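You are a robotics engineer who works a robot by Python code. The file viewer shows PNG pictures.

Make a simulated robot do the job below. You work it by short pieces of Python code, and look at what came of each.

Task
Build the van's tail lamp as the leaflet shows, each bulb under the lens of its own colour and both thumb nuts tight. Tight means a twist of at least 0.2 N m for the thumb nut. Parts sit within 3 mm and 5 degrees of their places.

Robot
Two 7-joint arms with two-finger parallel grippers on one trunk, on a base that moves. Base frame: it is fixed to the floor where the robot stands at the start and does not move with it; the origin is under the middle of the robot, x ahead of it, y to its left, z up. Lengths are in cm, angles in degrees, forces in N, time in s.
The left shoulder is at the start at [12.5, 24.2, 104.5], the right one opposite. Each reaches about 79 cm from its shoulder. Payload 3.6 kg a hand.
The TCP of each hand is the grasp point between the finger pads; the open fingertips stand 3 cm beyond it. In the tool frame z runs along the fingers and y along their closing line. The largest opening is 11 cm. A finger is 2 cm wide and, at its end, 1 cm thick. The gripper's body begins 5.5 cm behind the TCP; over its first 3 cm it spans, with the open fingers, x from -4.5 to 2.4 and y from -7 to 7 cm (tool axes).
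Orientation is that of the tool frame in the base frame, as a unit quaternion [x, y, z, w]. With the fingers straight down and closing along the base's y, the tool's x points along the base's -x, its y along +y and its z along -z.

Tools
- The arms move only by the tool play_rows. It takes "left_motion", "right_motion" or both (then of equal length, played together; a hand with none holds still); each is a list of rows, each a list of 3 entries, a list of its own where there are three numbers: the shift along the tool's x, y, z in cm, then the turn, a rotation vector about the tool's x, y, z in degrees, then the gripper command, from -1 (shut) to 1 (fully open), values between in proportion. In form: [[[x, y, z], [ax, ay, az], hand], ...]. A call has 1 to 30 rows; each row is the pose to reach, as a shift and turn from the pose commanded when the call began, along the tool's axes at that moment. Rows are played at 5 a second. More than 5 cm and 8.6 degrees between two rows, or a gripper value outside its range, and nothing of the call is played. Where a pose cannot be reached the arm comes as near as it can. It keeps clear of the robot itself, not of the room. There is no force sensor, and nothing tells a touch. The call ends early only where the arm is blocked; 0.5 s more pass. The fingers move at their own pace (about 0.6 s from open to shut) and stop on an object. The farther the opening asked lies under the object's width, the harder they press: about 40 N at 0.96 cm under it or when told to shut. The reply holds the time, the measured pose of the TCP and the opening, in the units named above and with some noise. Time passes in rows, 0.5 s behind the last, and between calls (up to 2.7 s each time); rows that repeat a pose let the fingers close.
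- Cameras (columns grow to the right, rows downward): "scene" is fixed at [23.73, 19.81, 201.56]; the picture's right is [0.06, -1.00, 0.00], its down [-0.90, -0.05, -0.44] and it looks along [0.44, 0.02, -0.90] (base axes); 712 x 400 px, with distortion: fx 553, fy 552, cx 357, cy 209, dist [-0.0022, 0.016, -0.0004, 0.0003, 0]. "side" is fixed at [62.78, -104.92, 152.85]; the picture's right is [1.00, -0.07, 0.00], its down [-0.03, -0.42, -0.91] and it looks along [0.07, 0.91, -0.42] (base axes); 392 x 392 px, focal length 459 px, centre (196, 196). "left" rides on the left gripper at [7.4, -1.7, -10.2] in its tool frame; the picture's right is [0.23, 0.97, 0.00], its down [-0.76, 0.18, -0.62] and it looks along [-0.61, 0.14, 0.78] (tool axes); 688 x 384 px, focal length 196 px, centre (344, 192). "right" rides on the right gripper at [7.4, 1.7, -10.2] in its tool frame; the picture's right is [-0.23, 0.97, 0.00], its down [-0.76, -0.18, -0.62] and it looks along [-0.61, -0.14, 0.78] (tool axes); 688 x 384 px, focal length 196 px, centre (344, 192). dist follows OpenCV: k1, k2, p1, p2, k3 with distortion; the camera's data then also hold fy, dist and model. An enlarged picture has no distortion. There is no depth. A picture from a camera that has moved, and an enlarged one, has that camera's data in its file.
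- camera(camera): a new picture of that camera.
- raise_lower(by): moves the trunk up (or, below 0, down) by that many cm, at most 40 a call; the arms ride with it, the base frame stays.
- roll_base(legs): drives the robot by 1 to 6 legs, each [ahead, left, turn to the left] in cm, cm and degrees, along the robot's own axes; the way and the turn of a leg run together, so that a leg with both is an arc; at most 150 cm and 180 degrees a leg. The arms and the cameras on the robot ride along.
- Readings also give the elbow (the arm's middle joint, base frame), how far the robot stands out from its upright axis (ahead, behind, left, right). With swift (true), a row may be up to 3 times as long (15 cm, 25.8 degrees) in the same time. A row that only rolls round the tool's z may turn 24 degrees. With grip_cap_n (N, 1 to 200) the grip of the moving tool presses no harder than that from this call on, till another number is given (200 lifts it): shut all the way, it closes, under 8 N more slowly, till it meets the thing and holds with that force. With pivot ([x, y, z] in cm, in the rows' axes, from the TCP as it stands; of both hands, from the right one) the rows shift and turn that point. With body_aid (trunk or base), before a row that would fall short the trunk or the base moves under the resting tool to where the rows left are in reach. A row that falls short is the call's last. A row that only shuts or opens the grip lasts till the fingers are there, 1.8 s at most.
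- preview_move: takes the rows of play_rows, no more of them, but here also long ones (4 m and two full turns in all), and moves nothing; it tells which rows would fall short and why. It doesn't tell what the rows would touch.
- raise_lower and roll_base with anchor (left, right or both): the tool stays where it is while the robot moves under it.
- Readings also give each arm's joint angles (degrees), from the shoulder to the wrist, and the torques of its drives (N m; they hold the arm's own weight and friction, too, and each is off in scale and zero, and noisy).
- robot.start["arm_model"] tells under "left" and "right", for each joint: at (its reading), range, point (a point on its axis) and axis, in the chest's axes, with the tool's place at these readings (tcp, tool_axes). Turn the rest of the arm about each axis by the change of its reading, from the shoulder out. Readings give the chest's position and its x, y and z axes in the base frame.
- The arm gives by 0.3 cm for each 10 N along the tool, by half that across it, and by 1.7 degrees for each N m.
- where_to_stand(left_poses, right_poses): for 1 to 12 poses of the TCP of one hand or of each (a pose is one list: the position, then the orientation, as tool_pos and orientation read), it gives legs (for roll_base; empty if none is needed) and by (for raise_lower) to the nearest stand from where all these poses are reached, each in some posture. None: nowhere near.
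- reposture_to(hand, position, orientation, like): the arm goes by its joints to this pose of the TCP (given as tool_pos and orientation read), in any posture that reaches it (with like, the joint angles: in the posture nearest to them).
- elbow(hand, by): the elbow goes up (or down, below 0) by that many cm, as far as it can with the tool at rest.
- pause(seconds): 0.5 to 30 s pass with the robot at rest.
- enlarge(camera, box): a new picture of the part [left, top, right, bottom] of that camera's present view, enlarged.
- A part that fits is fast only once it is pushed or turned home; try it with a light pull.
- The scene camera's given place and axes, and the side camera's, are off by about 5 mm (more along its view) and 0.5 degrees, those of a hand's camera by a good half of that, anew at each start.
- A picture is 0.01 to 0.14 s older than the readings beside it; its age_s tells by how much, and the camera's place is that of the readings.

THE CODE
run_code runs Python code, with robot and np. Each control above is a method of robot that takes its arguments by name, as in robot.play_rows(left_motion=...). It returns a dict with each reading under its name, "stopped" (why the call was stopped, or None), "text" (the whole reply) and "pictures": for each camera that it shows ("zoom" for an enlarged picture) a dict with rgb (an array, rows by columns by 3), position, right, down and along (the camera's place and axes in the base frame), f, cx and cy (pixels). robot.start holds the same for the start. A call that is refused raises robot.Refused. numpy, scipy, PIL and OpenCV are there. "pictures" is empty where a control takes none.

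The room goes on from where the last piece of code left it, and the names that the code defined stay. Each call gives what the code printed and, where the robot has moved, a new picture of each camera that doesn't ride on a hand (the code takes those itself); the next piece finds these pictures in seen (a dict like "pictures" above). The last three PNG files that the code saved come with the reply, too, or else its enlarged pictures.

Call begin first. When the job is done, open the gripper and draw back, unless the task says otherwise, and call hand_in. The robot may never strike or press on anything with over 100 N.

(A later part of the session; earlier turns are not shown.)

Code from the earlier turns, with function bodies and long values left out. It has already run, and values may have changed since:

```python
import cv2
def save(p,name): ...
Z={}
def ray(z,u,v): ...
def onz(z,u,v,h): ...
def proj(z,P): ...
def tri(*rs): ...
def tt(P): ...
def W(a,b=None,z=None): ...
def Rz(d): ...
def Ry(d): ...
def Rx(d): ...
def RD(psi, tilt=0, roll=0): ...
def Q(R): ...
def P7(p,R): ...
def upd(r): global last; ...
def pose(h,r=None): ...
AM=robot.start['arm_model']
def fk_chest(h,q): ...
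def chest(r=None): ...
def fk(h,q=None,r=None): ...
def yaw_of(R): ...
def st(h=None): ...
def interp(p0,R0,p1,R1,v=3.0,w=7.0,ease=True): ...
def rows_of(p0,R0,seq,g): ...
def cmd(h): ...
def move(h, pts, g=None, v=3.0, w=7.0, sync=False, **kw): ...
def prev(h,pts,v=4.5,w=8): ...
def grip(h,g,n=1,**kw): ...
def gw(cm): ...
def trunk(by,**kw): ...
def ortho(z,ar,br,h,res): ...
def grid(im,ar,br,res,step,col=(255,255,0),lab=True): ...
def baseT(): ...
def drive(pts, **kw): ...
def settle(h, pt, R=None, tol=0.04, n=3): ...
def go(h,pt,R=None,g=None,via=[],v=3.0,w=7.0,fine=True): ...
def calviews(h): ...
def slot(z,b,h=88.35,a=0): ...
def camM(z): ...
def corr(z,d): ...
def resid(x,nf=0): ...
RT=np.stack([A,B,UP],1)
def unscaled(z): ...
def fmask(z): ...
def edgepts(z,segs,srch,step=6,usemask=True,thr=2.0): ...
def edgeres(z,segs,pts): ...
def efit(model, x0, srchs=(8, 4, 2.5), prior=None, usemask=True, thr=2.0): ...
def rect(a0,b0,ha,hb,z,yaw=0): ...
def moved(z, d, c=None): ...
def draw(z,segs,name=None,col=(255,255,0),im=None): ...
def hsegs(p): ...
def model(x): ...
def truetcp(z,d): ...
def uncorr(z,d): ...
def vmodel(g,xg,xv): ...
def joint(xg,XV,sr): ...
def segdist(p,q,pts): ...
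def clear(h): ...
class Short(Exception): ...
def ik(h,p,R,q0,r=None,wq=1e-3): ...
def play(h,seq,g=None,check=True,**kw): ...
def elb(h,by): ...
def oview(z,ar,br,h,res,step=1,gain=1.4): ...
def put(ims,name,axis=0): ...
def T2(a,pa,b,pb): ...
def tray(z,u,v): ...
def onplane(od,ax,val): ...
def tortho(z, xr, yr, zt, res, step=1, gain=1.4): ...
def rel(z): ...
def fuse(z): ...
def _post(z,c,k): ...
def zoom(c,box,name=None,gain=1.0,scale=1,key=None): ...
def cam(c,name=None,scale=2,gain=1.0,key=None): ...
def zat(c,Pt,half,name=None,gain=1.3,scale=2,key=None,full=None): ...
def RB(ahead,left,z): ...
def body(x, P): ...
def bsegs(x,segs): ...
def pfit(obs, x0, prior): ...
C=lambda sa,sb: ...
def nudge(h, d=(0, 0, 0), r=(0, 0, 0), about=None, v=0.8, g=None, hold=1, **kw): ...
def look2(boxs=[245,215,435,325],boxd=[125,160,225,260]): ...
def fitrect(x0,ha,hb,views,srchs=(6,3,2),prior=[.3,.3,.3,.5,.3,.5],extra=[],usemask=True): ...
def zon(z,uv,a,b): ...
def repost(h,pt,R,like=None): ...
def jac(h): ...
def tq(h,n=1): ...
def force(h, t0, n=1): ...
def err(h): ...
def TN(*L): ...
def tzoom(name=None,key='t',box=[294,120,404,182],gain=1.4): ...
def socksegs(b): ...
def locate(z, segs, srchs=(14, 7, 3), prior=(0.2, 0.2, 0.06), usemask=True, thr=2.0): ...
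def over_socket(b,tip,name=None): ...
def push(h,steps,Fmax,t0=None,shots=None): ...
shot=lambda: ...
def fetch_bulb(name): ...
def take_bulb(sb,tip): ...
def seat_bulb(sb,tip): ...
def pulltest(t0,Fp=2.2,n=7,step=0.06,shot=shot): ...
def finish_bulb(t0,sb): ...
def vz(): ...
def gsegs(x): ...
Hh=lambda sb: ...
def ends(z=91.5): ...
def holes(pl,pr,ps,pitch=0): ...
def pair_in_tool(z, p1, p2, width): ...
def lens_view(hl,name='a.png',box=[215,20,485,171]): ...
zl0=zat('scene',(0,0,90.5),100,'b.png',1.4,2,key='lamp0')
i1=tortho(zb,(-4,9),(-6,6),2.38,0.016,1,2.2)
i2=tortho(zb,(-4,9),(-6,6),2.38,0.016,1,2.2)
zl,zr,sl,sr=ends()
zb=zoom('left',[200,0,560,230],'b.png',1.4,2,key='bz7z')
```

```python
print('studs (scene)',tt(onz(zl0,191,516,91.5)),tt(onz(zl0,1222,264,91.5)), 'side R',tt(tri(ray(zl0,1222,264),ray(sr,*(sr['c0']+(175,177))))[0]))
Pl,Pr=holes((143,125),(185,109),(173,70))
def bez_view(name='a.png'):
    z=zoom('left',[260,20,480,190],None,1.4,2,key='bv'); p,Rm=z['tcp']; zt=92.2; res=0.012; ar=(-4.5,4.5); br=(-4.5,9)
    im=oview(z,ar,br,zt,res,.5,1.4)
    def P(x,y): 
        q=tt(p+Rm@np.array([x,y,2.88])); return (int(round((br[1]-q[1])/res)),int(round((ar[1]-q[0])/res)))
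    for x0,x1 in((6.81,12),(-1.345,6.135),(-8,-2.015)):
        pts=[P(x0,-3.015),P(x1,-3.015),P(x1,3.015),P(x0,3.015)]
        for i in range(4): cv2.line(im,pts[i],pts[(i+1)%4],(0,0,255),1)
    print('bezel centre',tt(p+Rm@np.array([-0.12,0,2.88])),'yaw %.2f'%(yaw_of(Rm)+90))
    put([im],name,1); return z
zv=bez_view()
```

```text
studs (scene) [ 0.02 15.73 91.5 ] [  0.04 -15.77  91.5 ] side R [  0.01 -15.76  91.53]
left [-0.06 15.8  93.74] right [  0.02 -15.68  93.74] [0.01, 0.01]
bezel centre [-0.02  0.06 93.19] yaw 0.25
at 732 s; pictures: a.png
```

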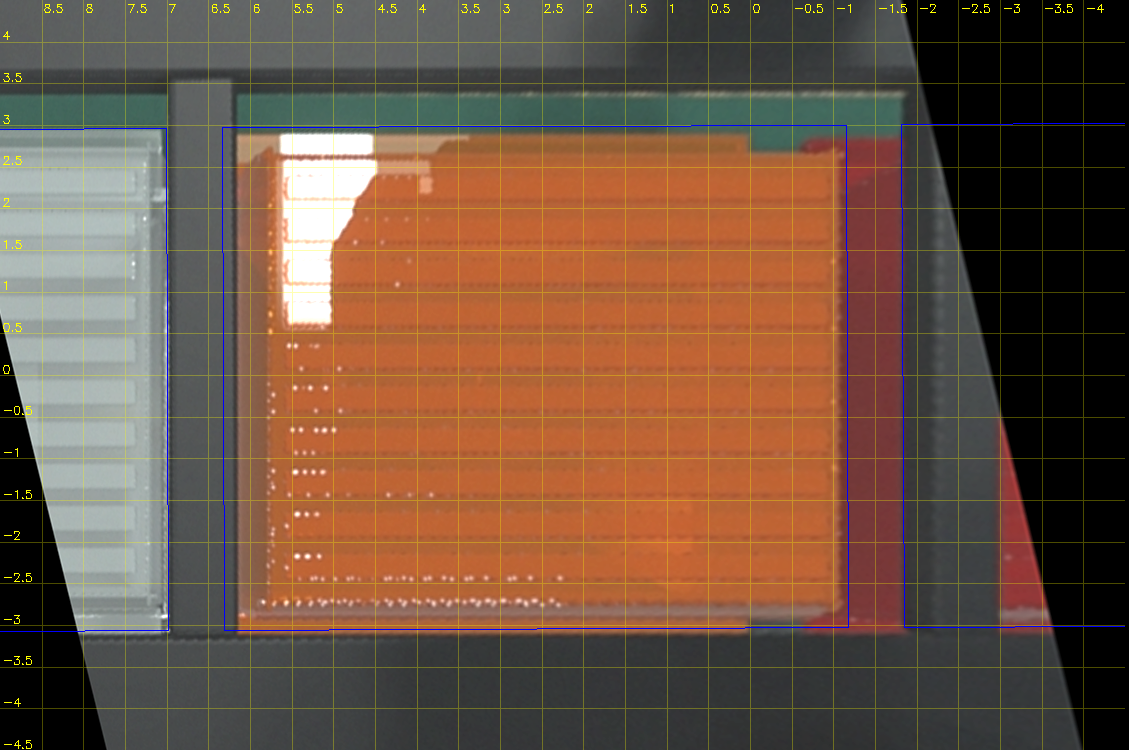

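```python
nudge('left',(0.03,-0.12,0),r=(0,0,-0.13),v=0.2)
nudge('left',(0,0,-0.7),v=0.3)
t0,_=push('left',[0.2,0.2,0.2,0.2],2.5)
zl,zr,sl,sr=ends()
zv=bez_view('b.png')
```

```text
cmd 95.30 at [-0.31 -0.05 95.12] lag [-0.29 -0.03 -0.18] F [0.03 0.08 0.63] w 8.92
cmd 95.10 at [-0.21 -0.01 94.91] lag [-0.19  0.01 -0.19] F [-0.11 -0.15  0.74] w 8.92
cmd 94.90 at [-0.1  -0.05 94.83] lag [-0.08 -0.03 -0.07] F [ 0.11 -0.11  0.69] w 8.92
cmd 94.70 at [-0.05  0.04 94.5 ] lag [-0.03  0.06 -0.2 ] F [ 1.6  -0.19 -0.04] w 8.92
bezel centre [ 0.   -0.09 91.58] yaw -0.15
at 739 s; pictures: scene, side, a.png, b.png
```

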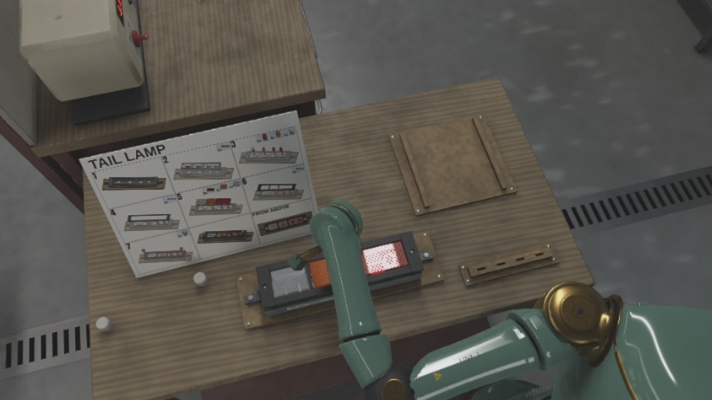

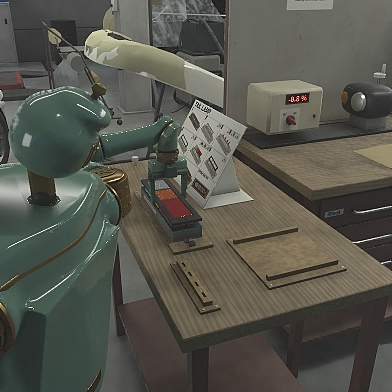

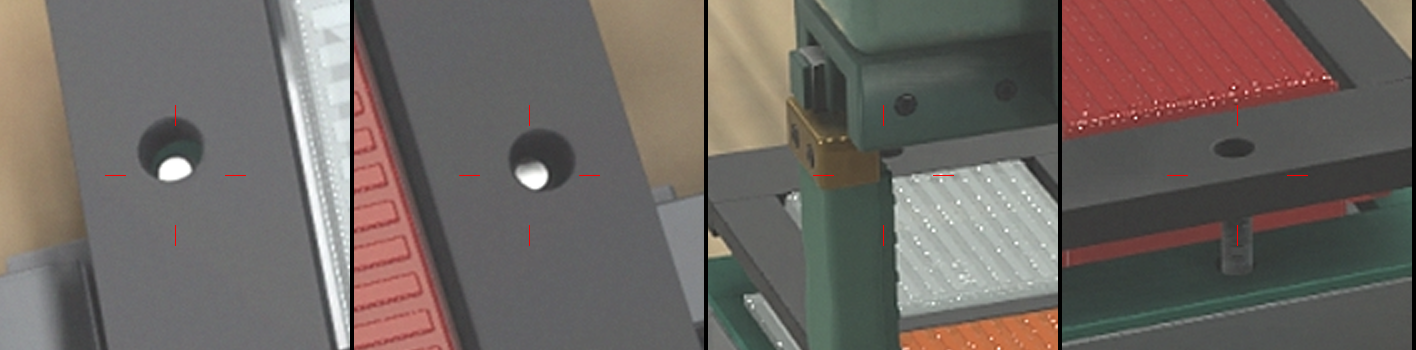

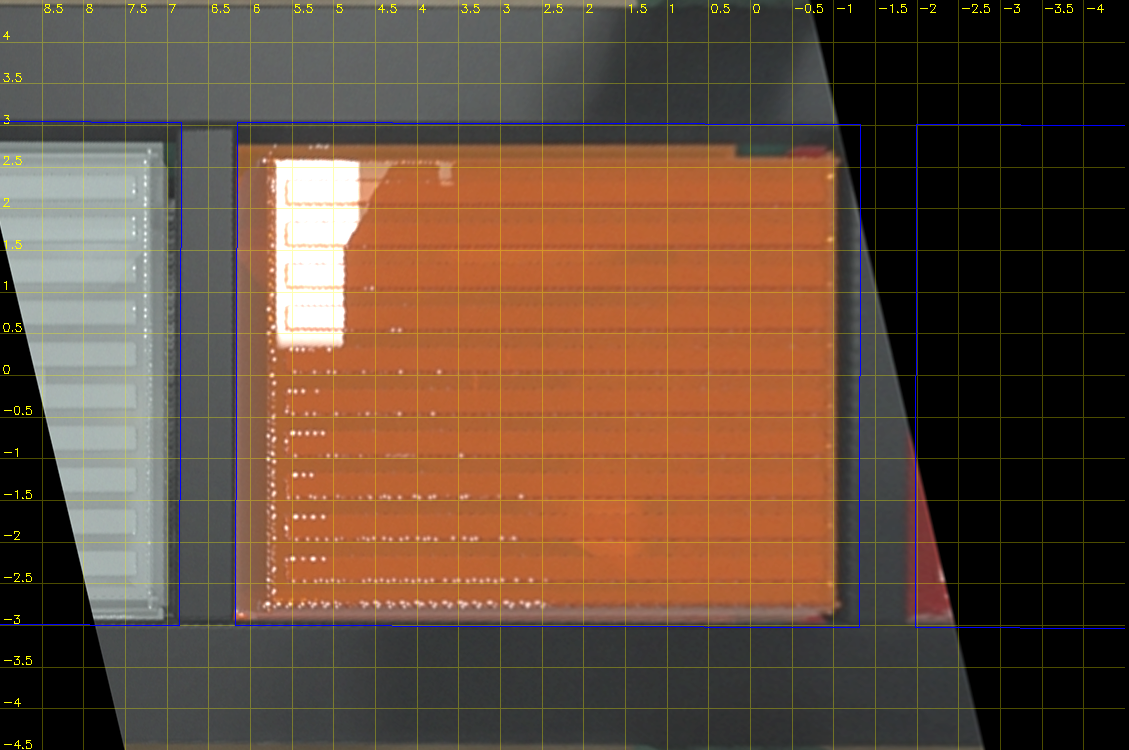

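```python
Pl,Pr=holes((171,149),(188,160),(171,147))
nudge('left',(-0.03,0.02,0),v=0.2)
push('left',[0.2,0.2,0.2,0.25,0.25,0.25],3,t0=t0)
zl,zr,sl,sr=ends()
```

```text
left [ 0.1  15.66 92.21] right [ -0.1  -15.83  92.21] [0.01, 0.01]
cmd 94.50 at [-0.21  0.12 94.41] lag [-0.16  0.12 -0.09] F [ 0.03 -0.14  0.55] w 8.92
cmd 94.30 at [-0.16  0.   94.13] lag [-0.11  0.   -0.17] F [ 0.44 -0.23  0.26] w 8.92
cmd 94.10 at [-0.21 -0.12 93.97] lag [-0.16 -0.12 -0.13] F [ 0.08 -2.03  0.53] w 8.92
cmd 93.85 at [-0.08 -0.02 93.77] lag [-0.03 -0.02 -0.08] F [ 0.63 -0.71  0.17] w 8.92
cmd 93.60 at [-0.1   0.05 93.61] lag [-0.05  0.05  0.01] F [ 0.72 -0.71 -0.3 ] w 8.92
cmd 93.35 at [-0.13  0.02 93.29] lag [-0.08  0.02 -0.06] F [ 1.54 -0.53 -0.46] w 8.92
at 746 s; pictures: scene, side, a.png
```

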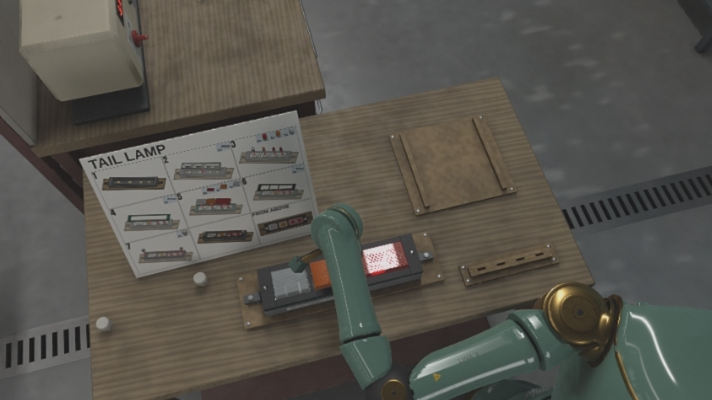

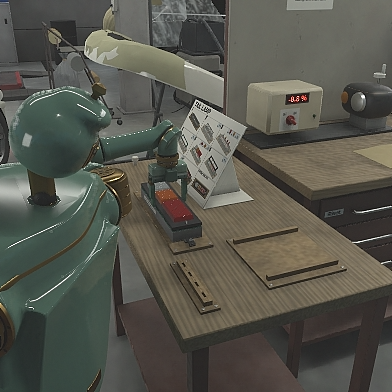

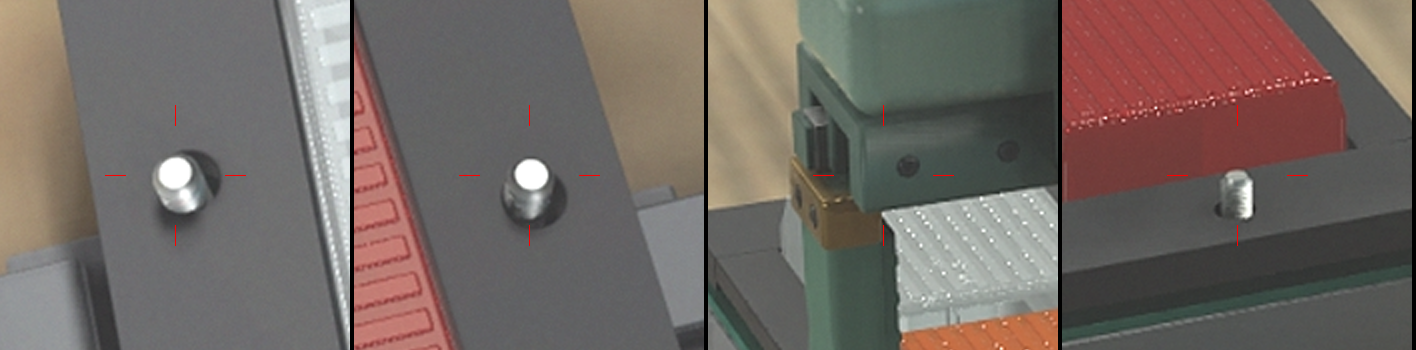

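```python
nudge('left',(-0.03,0.04,0),r=(0,0,0.2),v=0.2)
push('left',[0.2,0.2,0.15,0.15,0.15,0.15,0.15],5,t0=t0)
zl,zr,sl,sr=ends()
zs=zat('side',(0,-8,90),36,'b.png',1.8,2,key='bzs')
```

```text
cmd 93.15 at [-0.1   0.03 93.02] lag [-0.02 -0.01 -0.13] F [ 0.96 -0.44  0.23] w 8.92
cmd 92.95 at [-0.09  0.04 92.89] lag [-0.01  0.   -0.06] F [ 1.41 -0.47 -0.34] w 8.92
cmd 92.80 at [-0.09  0.04 92.88] lag [-0.01  0.    0.08] F [ 0.93 -1.11 -2.78] w 8.92
cmd 92.65 at [-0.09  0.04 92.88] lag [-0.01  0.    0.23] F [-0.92  1.43 -3.65] w 8.92
cmd 92.50 at [-0.09  0.04 92.88] lag [-0.01  0.    0.38] F [-3.17 -1.44 -6.32] w 8.92
at 752 s; pictures: scene, side, a.png, b.png
```

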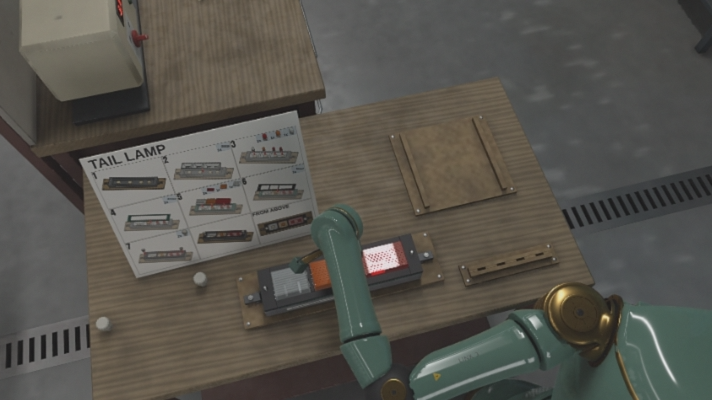

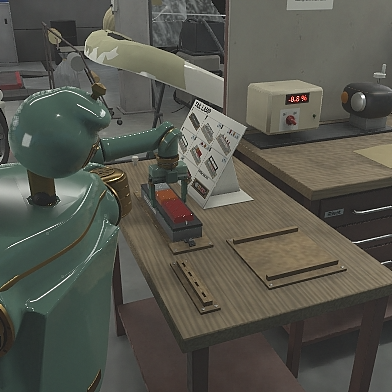

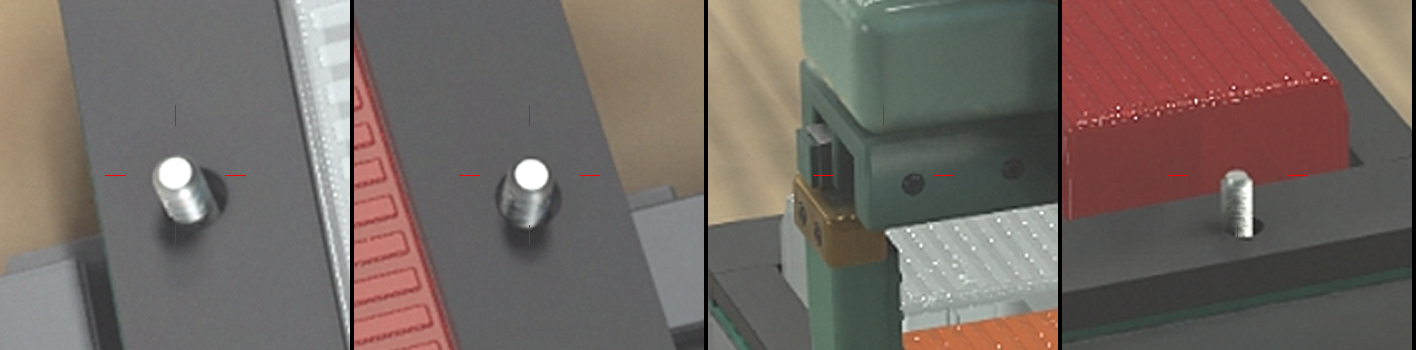

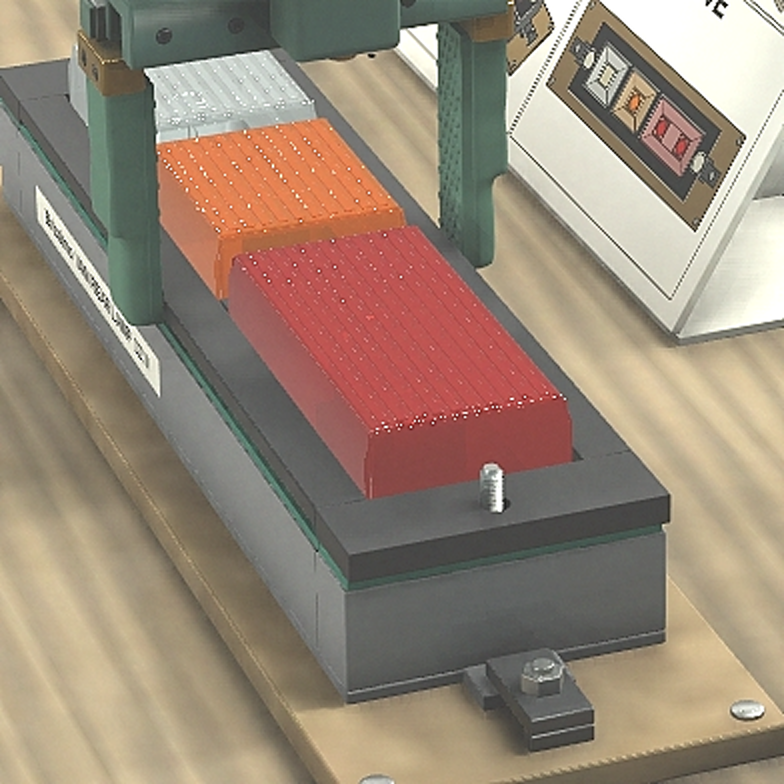

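```python
nudge('left',(0,0,0.35),v=0.3)
grip('left',gw(10.2),4); st('left')
nudge('left',(0,0,6),v=1.0); st('left')
zl,zr,sl,sr=ends()
zs=zat('side',(0,-15,90),18,None,1.9,2,key='bzs'); zs2=zat('side',(-2,12,90),18,None,1.9,2,key='bzs2'); put([zs['im'],zs2['im']],'b.png',1)
```

```text
left T [-0.1   0.   92.76] yaw -89.6 z [ 0.  0. -1.] w 10.24 q [109.0, 138.6, -89.5, 104.2, -133.5, 117.9, 51.9] elb [-29.13  -2.27 109.  ]
left T [-0.2  -0.02 98.75] yaw -89.6 z [ 0.  0. -1.] w 10.24 q [102.2, 137.5, -78.8, 103.3, -131.6, 125.4, 48.1] elb [-28.86  -2.23 112.32]
at 756 s; pictures: scene, side, a.png, b.png
```

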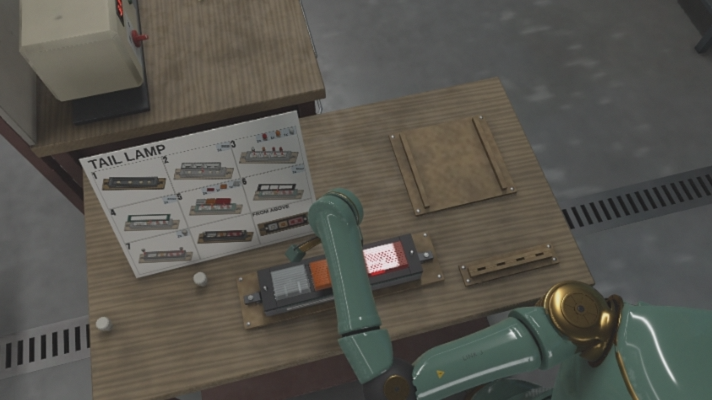

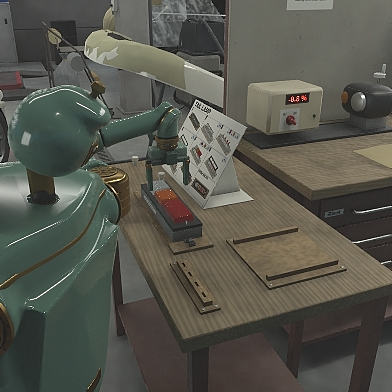

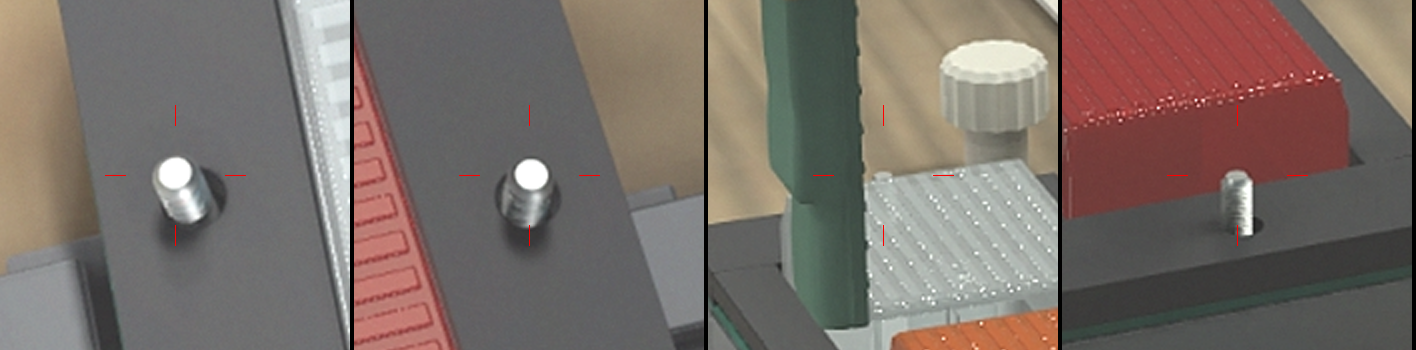

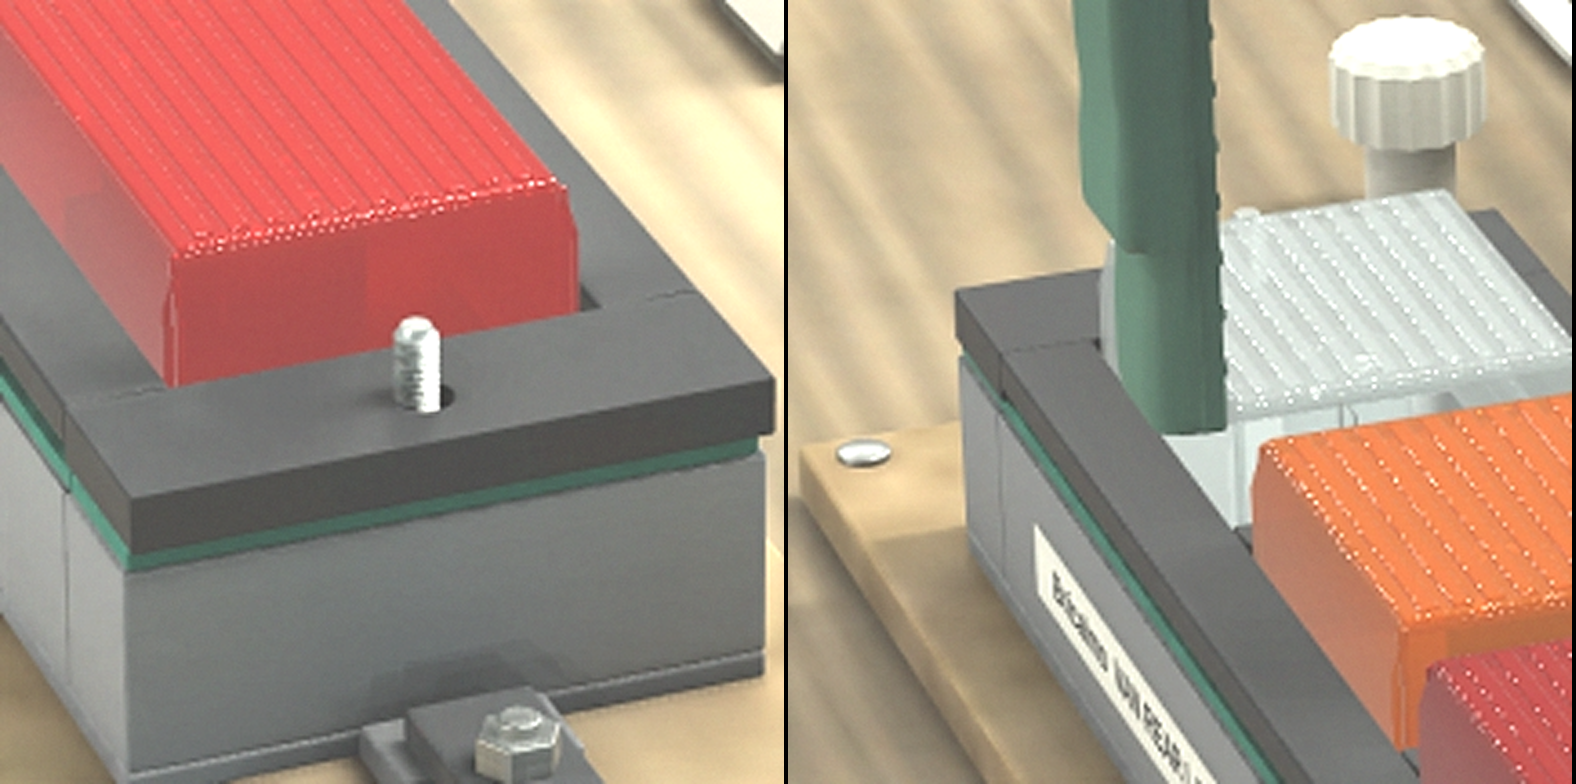

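```python
go('left',(-3,-22,103),RD(90),via=[((-0.1,0,103),RD(270)),((-3,-10,103),RD(210)),((-3,-16,103),RD(150))],v=3,fine=False)
trunk(7); st('left')
drive([(-47,-47,0)]); st('left'); clear('left')
```

```text
Traceback (most recent call last):
  File "code129", line 1, in <module>
    go('left',(-3,-22,103),RD(90),via=[((-0.1,0,103),RD(270)),((-3,-10,103),RD(210)),((-3,-16,103),RD(150))],v=3,fine=False)
    ~~^^^^^^^^^^^^^^^^^^^^^^^^^^^^^^^^^^^^^^^^^^^^^^^^^^^^^^^^^^^^^^^^^^^^^^^^^^^^^^^^^^^^^^^^^^^^^^^^^^^^^^^^^^^^^^^^^^^^^^
  File "code16", line 15, in go
    ok=play(h,seq+[seq[-1]],g)
  File "code28", line 9, in play
    if 'every row is in reach' not in pv['text']: raise Short(pv['text'])
                                                  ^^^^^^^^^^^^^^^^^^^^^^^
Short: left hand would fall short: row 29, 30 (row 29: joint 6, 7 at its end (1 is at the shoulder); short by 0.4 cm and 79.0 degrees; another posture of the arm reaches the last pose; with body_aid the robot looks for a place from which the rows are in reach)
at 756 s; pictures: scene, side
```

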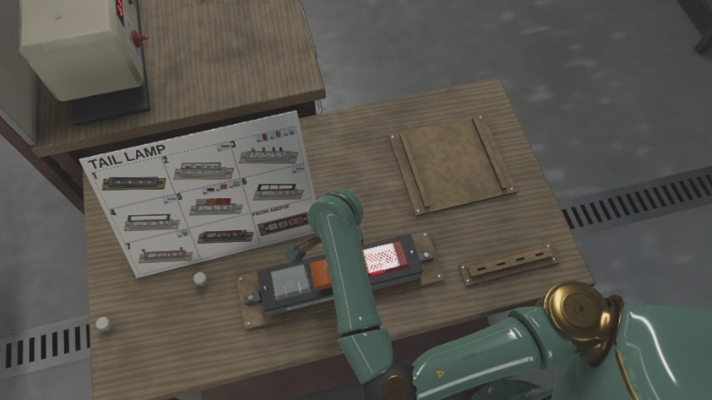

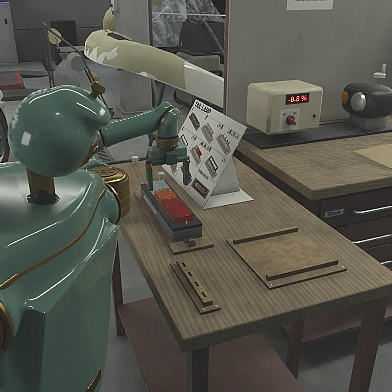

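```python
trunk(7); st('left')
go('left',(3,-18,103),RD(150),via=[((2,-8,104),RD(210))],v=3,fine=False); st('left')
drive([(-47,-47,0)]); st('left'); clear('left')
```

```text
left T [ -0.15  -0.02 105.67] yaw -89.6 z [ 0.01  0.   -1.  ] w 10.24 q [60.5, 140.0, -77.8, 103.1, -88.9, 84.2, 63.9] elb [-27.71  -3.63 132.64]
left T [  2.89 -17.97 102.88] yaw 149.5 z [-0.01  0.   -1.  ] w 10.24 q [52.9, 127.5, -60.5, 124.5, -96.2, 81.4, -17.1] elb [-20.39  -3.95 131.84]
base [-46.9 -47.    0.2]
left T [-23.83   5.85 103.01] yaw -174.2 z [-0. -0. -1.] w 10.24 q [53.0, 127.6, -60.6, 124.5, -96.1, 81.3, -17.0] elb [-50.61   3.22 132.16]
left axis-to-leaflet: upper 67.0 fore 50.1 hand 40.7 wrist [-23.9    5.9  122.15] shoulder [-40.   -22.92 118.77]
at 763 s; pictures: scene, side
```

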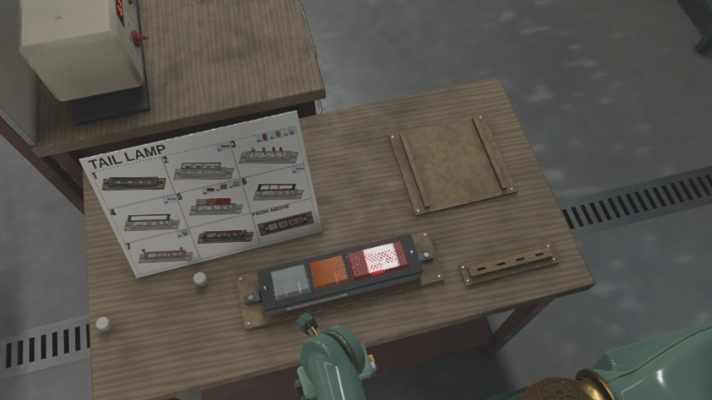

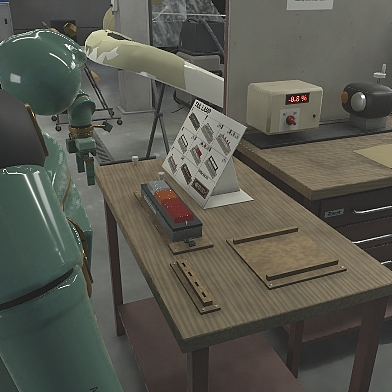

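```python
zl1=zat('scene',(0,0,90.5),100,'a.png',1.5,2,key='lamp1')
zn1=zat('scene',(6.79,29.12,87.5),25,None,1.3,1,key='n1'); zn2=zat('scene',(2.0,49.7,87.5),25,None,1.3,1,key='n2')
zk=zat('scene',(18,30,95),60,None,1.3,1,key='lf')
put([zn1['im'],zn2['im']],'b.png',1)
go('left',(-5,-22,103),RD(110),v=3,fine=False); st('left')
drive([(-47.5,-6,0)]); st('left'); clear('left')
```

```text
left T [ -5.19 -21.98 102.95] yaw 110.1 z [-0.  0. -1.] w 10.24 q [81.9, 55.6, -63.6, 120.7, -141.3, 133.9, -57.1] elb [-20.62   1.25 114.46]
base [-47.5  -6.5   0. ]
left T [ -5.5   18.6  102.95] yaw 109.7 z [-0.  0. -1.] w 10.24 q [81.9, 55.5, -63.6, 120.7, -141.3, 133.9, -57.1] elb [-20.75  41.72 114.46]
left axis-to-leaflet: upper 43.2 fore 34.2 hand 24.7 wrist [ -5.75  18.4  122.04] shoulder [-40.41  17.56 118.74]
at 770 s; pictures: scene, side, a.png, b.png
```

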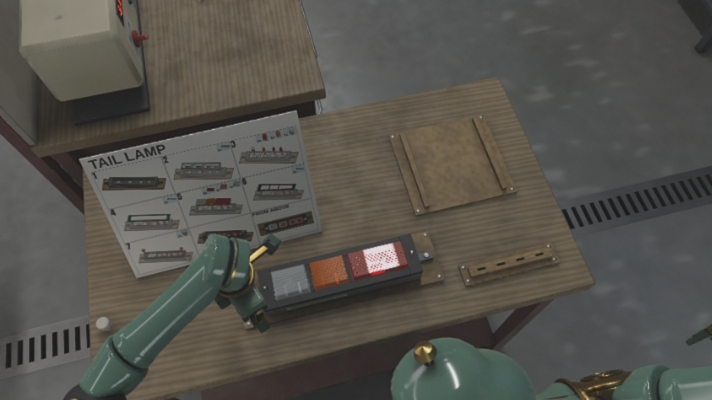

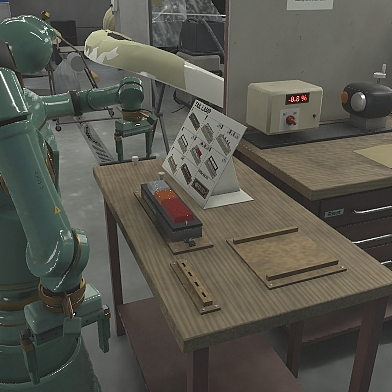

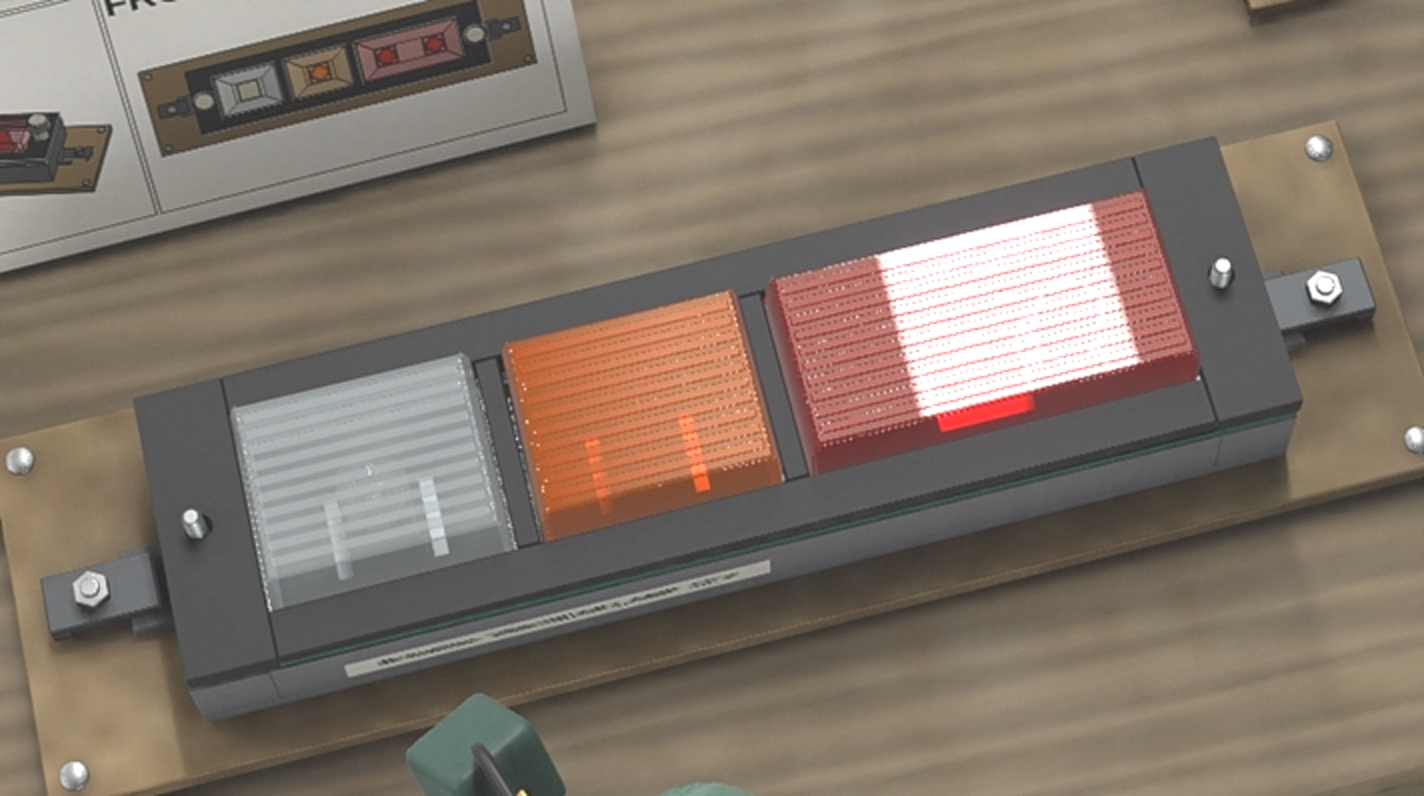

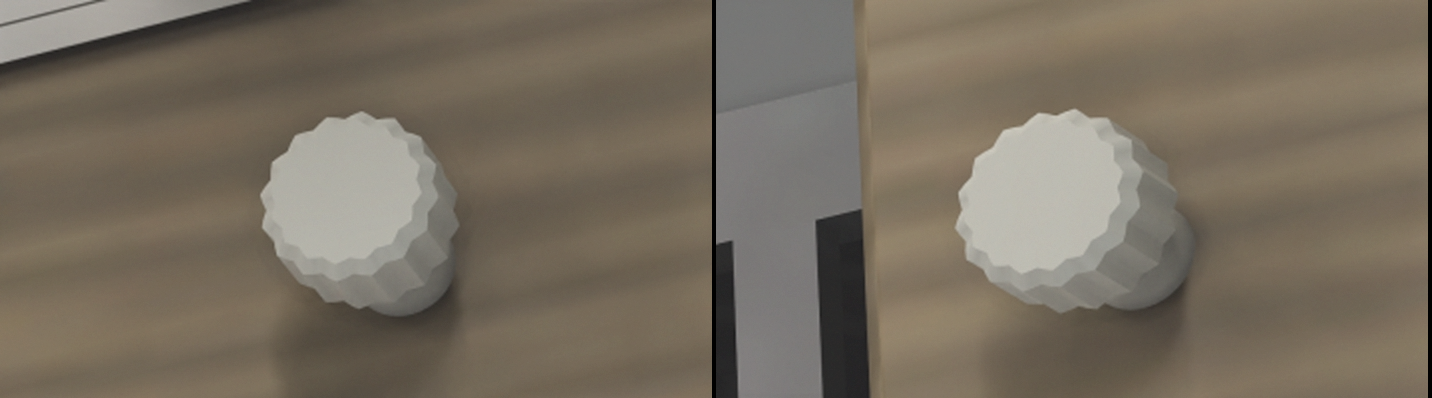

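```python
s1=zat('side',(6.79,29.12,87),10,None,1.2,2,key='s1'); s2=zat('side',(2.0,49.7,87),10,None,1.2,2,key='s2')
put([s1['im'],s2['im']],'a.png',1)
print(tt(onz(zn1,344,190,88.35)),tt(onz(zn2,329,192,88.35)))
print(AM['left']['range'])
```

```text
[ 6.81 29.18 88.35] [ 2.07 49.74 88.35]
[[-66.0, 170.0], [-23.0, 147.0], [-147.0, 147.0], [2.0, 144.0], [-164.0, 164.0], [-164.0, 164.0], [-172.0, 172.0]]
at 770 s; pictures: a.png
```

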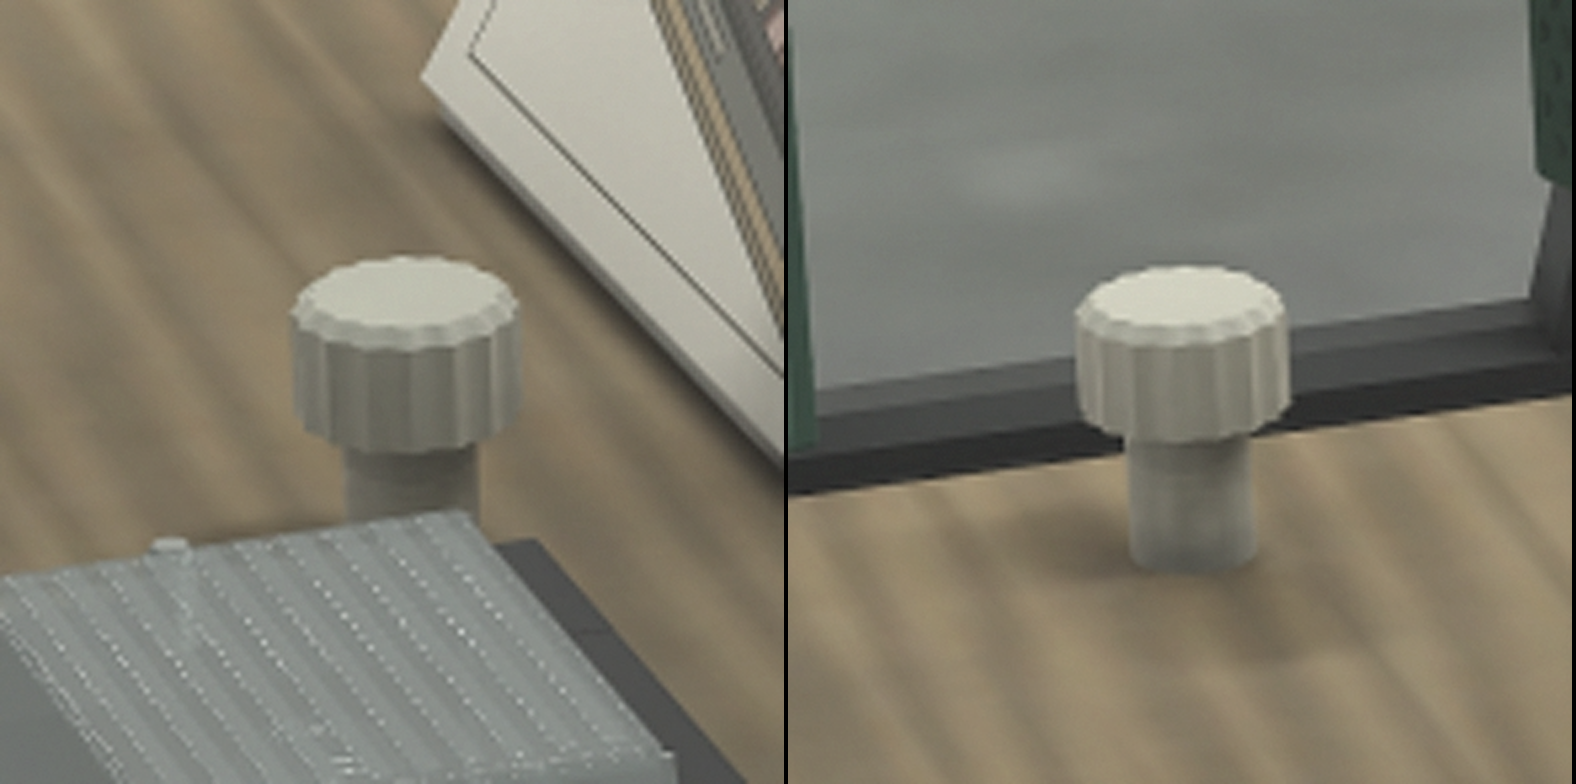

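```python
P1,e1=tri(ray(zn1,344,190),ray(s1,405,294)); P2,e2=tri(ray(zn2,329,192),ray(s2,393,298)); print(tt(P1),e1,tt(P2),e2)
def zof(z,u,v,ab):
    o,d=ray(z,u,v); o=tt(o); d=RT.T@d; s=np.dot(np.array(ab)-o[:2],d[:2])/np.dot(d[:2],d[:2]); return o+s*d
n2=tt(P2)
print('shank foot',zof(s2,405,548,n2[:2]),'head bottom',zof(s2,397,402,n2[:2]))
print('head dia',np.linalg.norm(zof(s2,288,360,n2[:2])-zof(s2,502,360,n2[:2])),'shank',np.linalg.norm(zof(s2,340,500,n2[:2])-zof(s2,465,500,n2[:2])))
n1=tt(P1)
go('left',(n1[0],n1[1],96),RD(90),via=[((n1[0]-2,n1[1],102),RD(90))],g=gw(4.5),v=2); st('left'); clear('left')
z=zoom('left',[274,115,424,199],'a.png',1.3,2,key='nA')
```

```text
[ 6.77 29.17 88.39] [0.02, 0.02] [ 2.01 49.72 88.4 ] [0.03, 0.03]
shank foot [ 1.94 49.74 84.98] head bottom [ 1.95 49.74 86.98]
head dia 2.7147830343030193 shank 1.5926657507424256
left T [ 6.77 29.1  96.13] yaw 90.3 z [ 0.   -0.01 -1.  ] w 4.51 q [82.5, 53.0, -72.6, 83.8, -137.4, 114.5, -98.4] elb [-19.49  40.75 113.66]
left axis-to-leaflet: upper 41.9 fore 19.7 hand 10.3 wrist [  6.68  29.27 114.93] shoulder [-40.33  17.53 118.56]
at 775 s; pictures: scene, side, a.png
```

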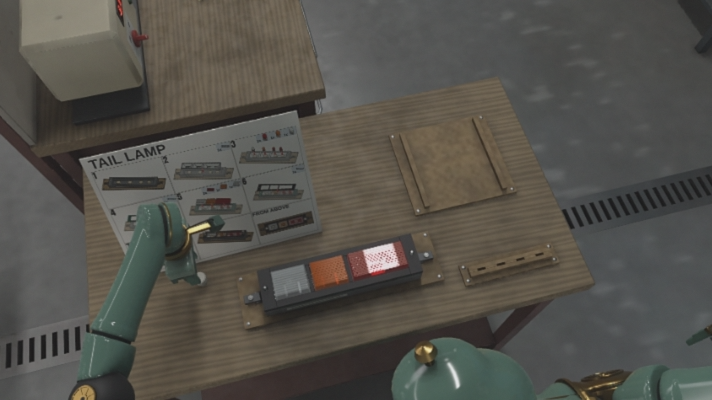

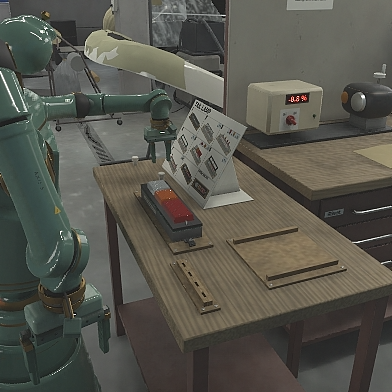

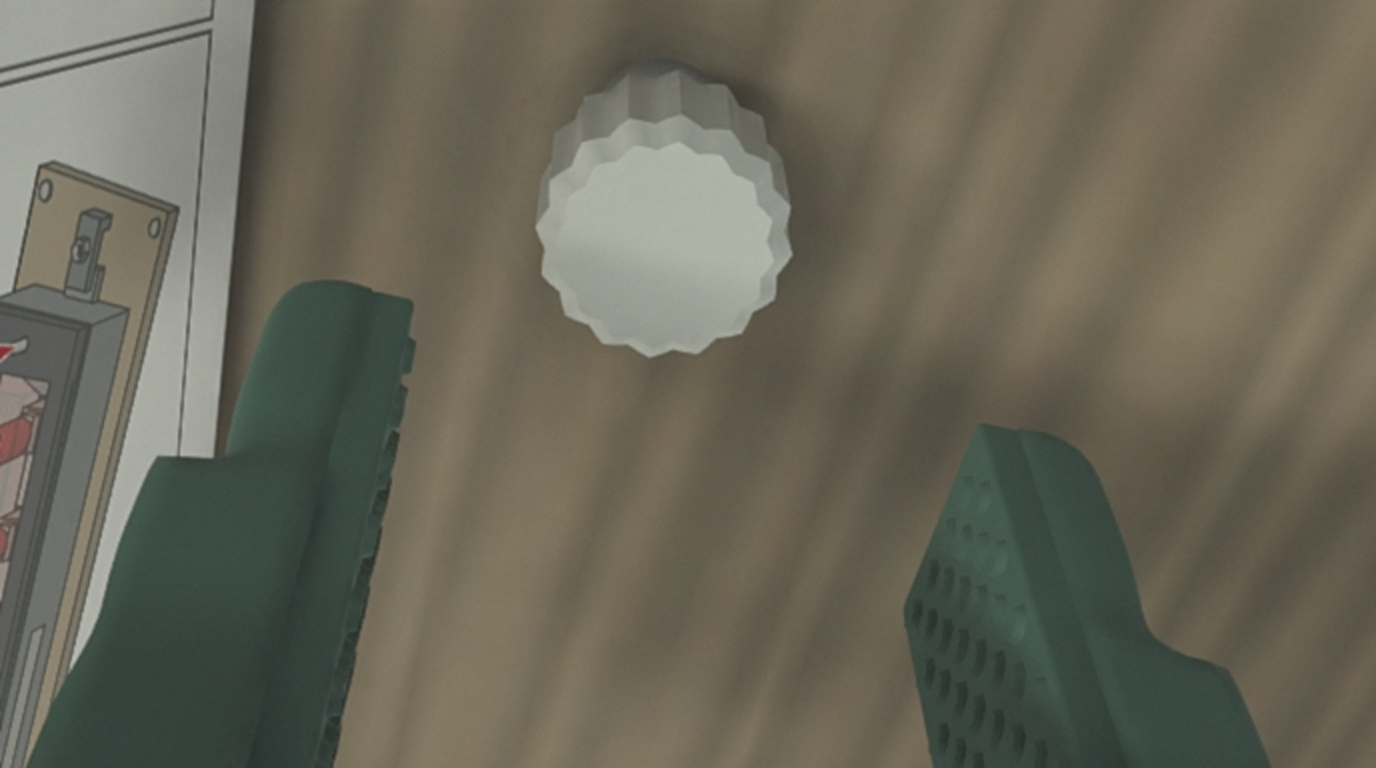

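```python
print(tt(onz(z,663,238,88.4)))
def nut_top(z,zt,guess=(0,0),show=True):
    # top face of the nut in the tool frame, on the tool plane z=zt
    res=0.008; im=tortho(z,(guess[0]-2.2,guess[0]+2.2),(guess[1]-2.6,guess[1]+2.6),zt,res,0.5,1.3)
    return im
go('left',(n1[0],n1[1],92.2),RD(90),v=1.0)
go('left',(n1[0],n1[1],90.3),RD(90),v=0.5); st('left'); clear('left')
z=zoom('left',[274,130,424,214],None,1.3,2,key='nB')
put([cv2.resize(z['im'],None,fx=.72,fy=.72),nut_top(z,tt(pose('left')[0])[2]-88.4)],'a.png',1)
```

```text
[ 6.73 29.12 88.4 ]
left T [ 6.83 29.13 90.29] yaw 90.3 z [ 0.01  0.   -1.  ] w 4.51 q [74.2, 51.2, -70.1, 81.6, -139.1, 107.0, -95.7] elb [-20.16  40.14 110.58]
left axis-to-leaflet: upper 40.6 fore 16.9 hand 7.3 wrist [  6.61  29.06 109.16] shoulder [-40.34  17.51 118.61]
at 781 s; pictures: scene, side, a.png
```

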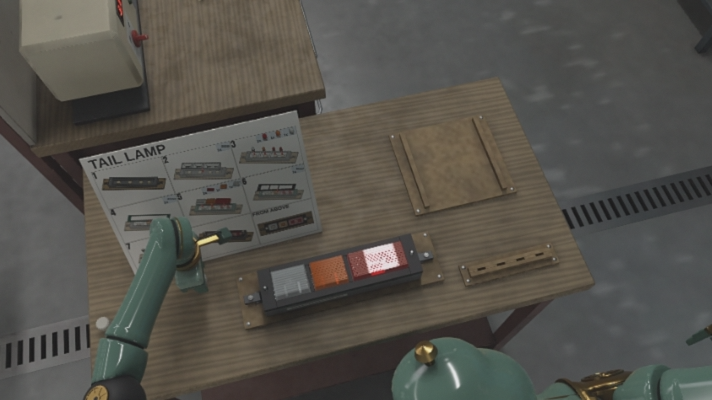

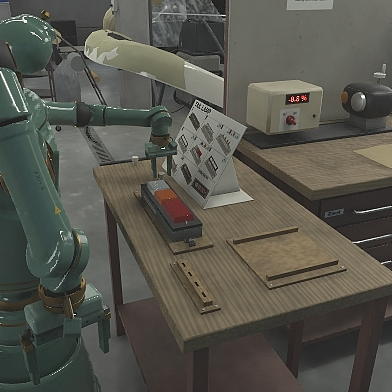

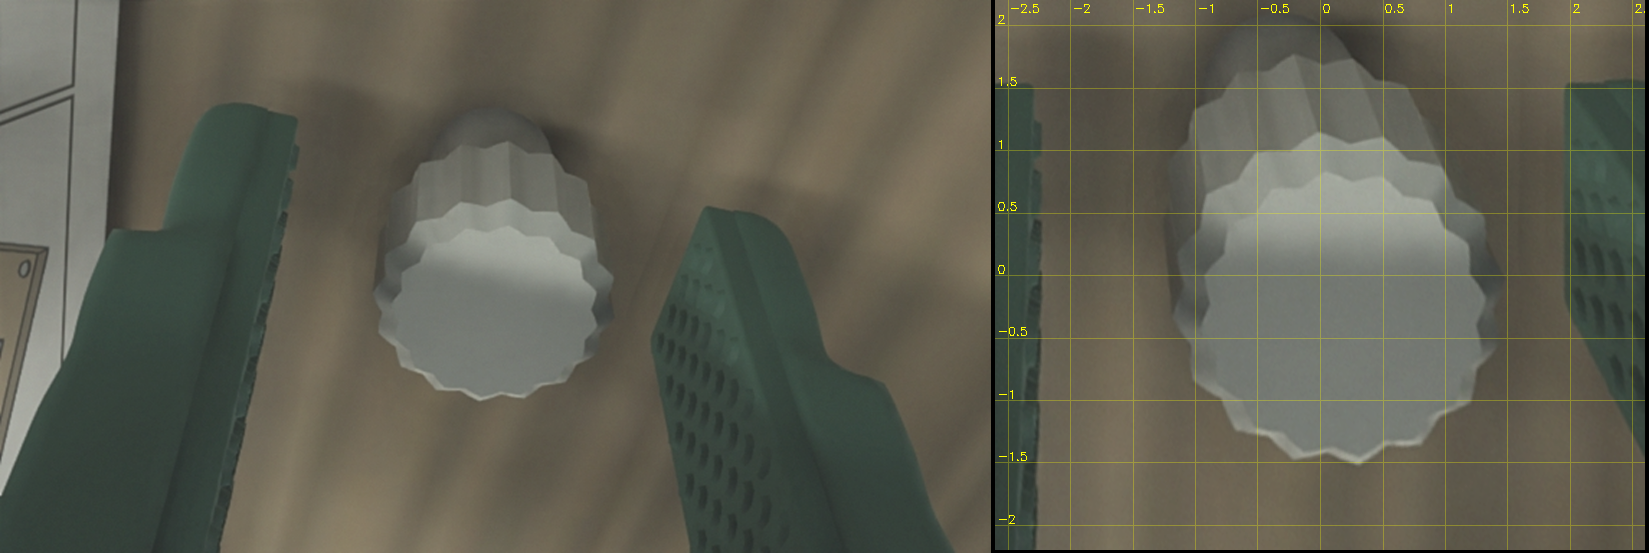

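```python
zA=Z['nA']; zB=Z['nB']
pB=proj(zB,zB['tcp'][0]+zB['tcp'][1]@np.array([-0.31,0.19,1.89])); print(pB)
P,e=tri(ray(zA,663,238),ray(zB,*pB)); print(tt(P),e, zB['tcp'][1].T@(P-zB['tcp'][0]), tt(zB['tcp'][0]), tt(zA['tcp'][0]))
sB=zat('side',(6.79,29.12,88),12,None,1.3,2,key='s1')
put([nut_top(zA,tt(zA['tcp'][0])[2]-88.4),sB['im']],'a.png',1)
```

```text
[687.57 438.14]
[ 6.83 28.81 89.14] [0.01, 0.01] [0.23 0.04 1.07] [ 6.86 29.04 90.21] [ 6.73 29.09 96.07]
at 781 s; pictures: a.png
```

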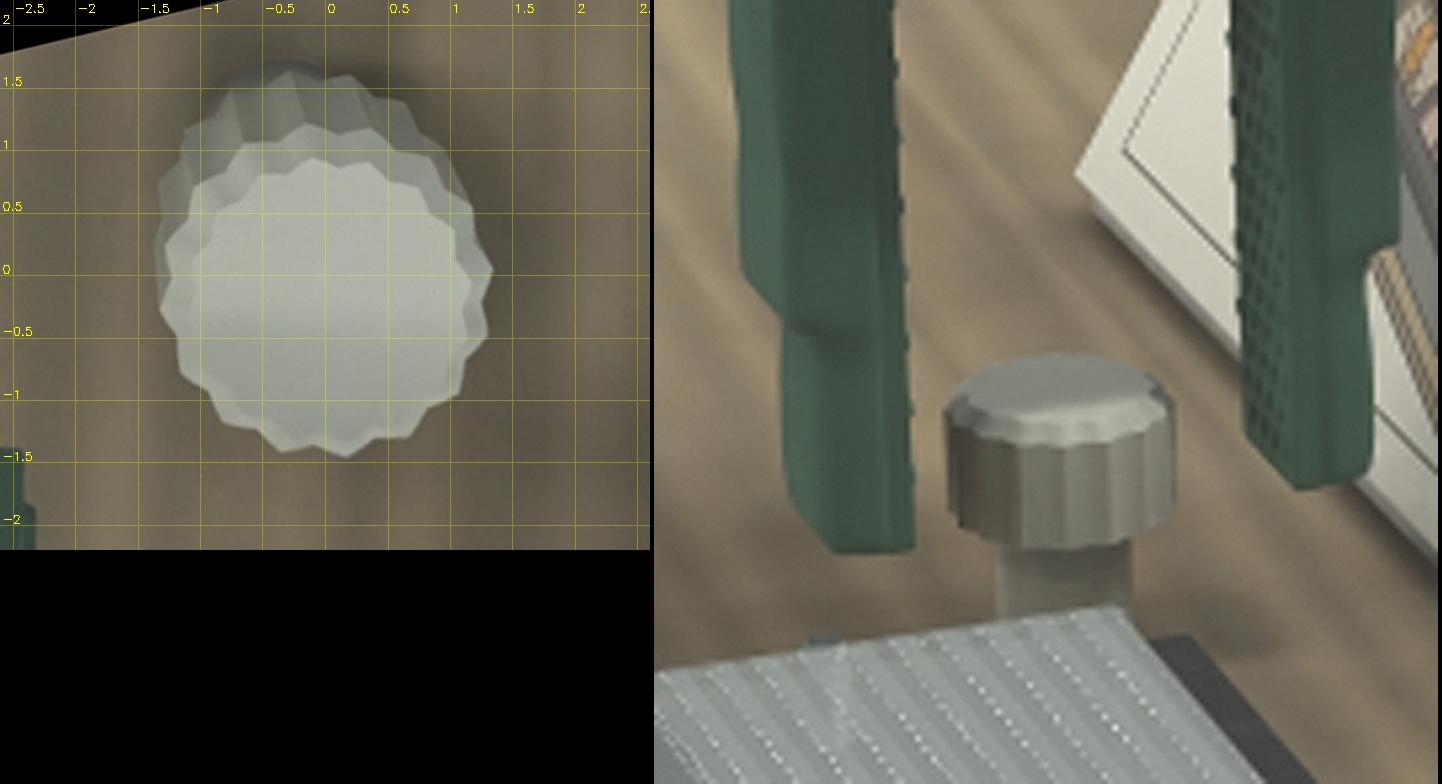

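```python
nudge('left',(-0.17,0.27,0),v=0.2); grip('left',gw(3.4),3,grip_cap_n=10)
z=zoom('left',[274,130,424,214],None,1.3,2,key='nB'); i1=nut_top(z,1.86)
grip('left',-1,6,grip_cap_n=10); st('left')
z=zoom('left',[274,130,424,214],None,1.3,2,key='nC'); i2=nut_top(z,1.86)
put([i1,i2],'a.png',1)
```

```text
left T [ 6.55 29.21 90.25] yaw 90.3 z [ 0.  0. -1.] w 2.47 q [74.2, 51.8, -70.1, 82.2, -138.8, 107.0, -95.7] elb [-20.51  40.41 110.99]
at 785 s; pictures: scene, side, a.png
```

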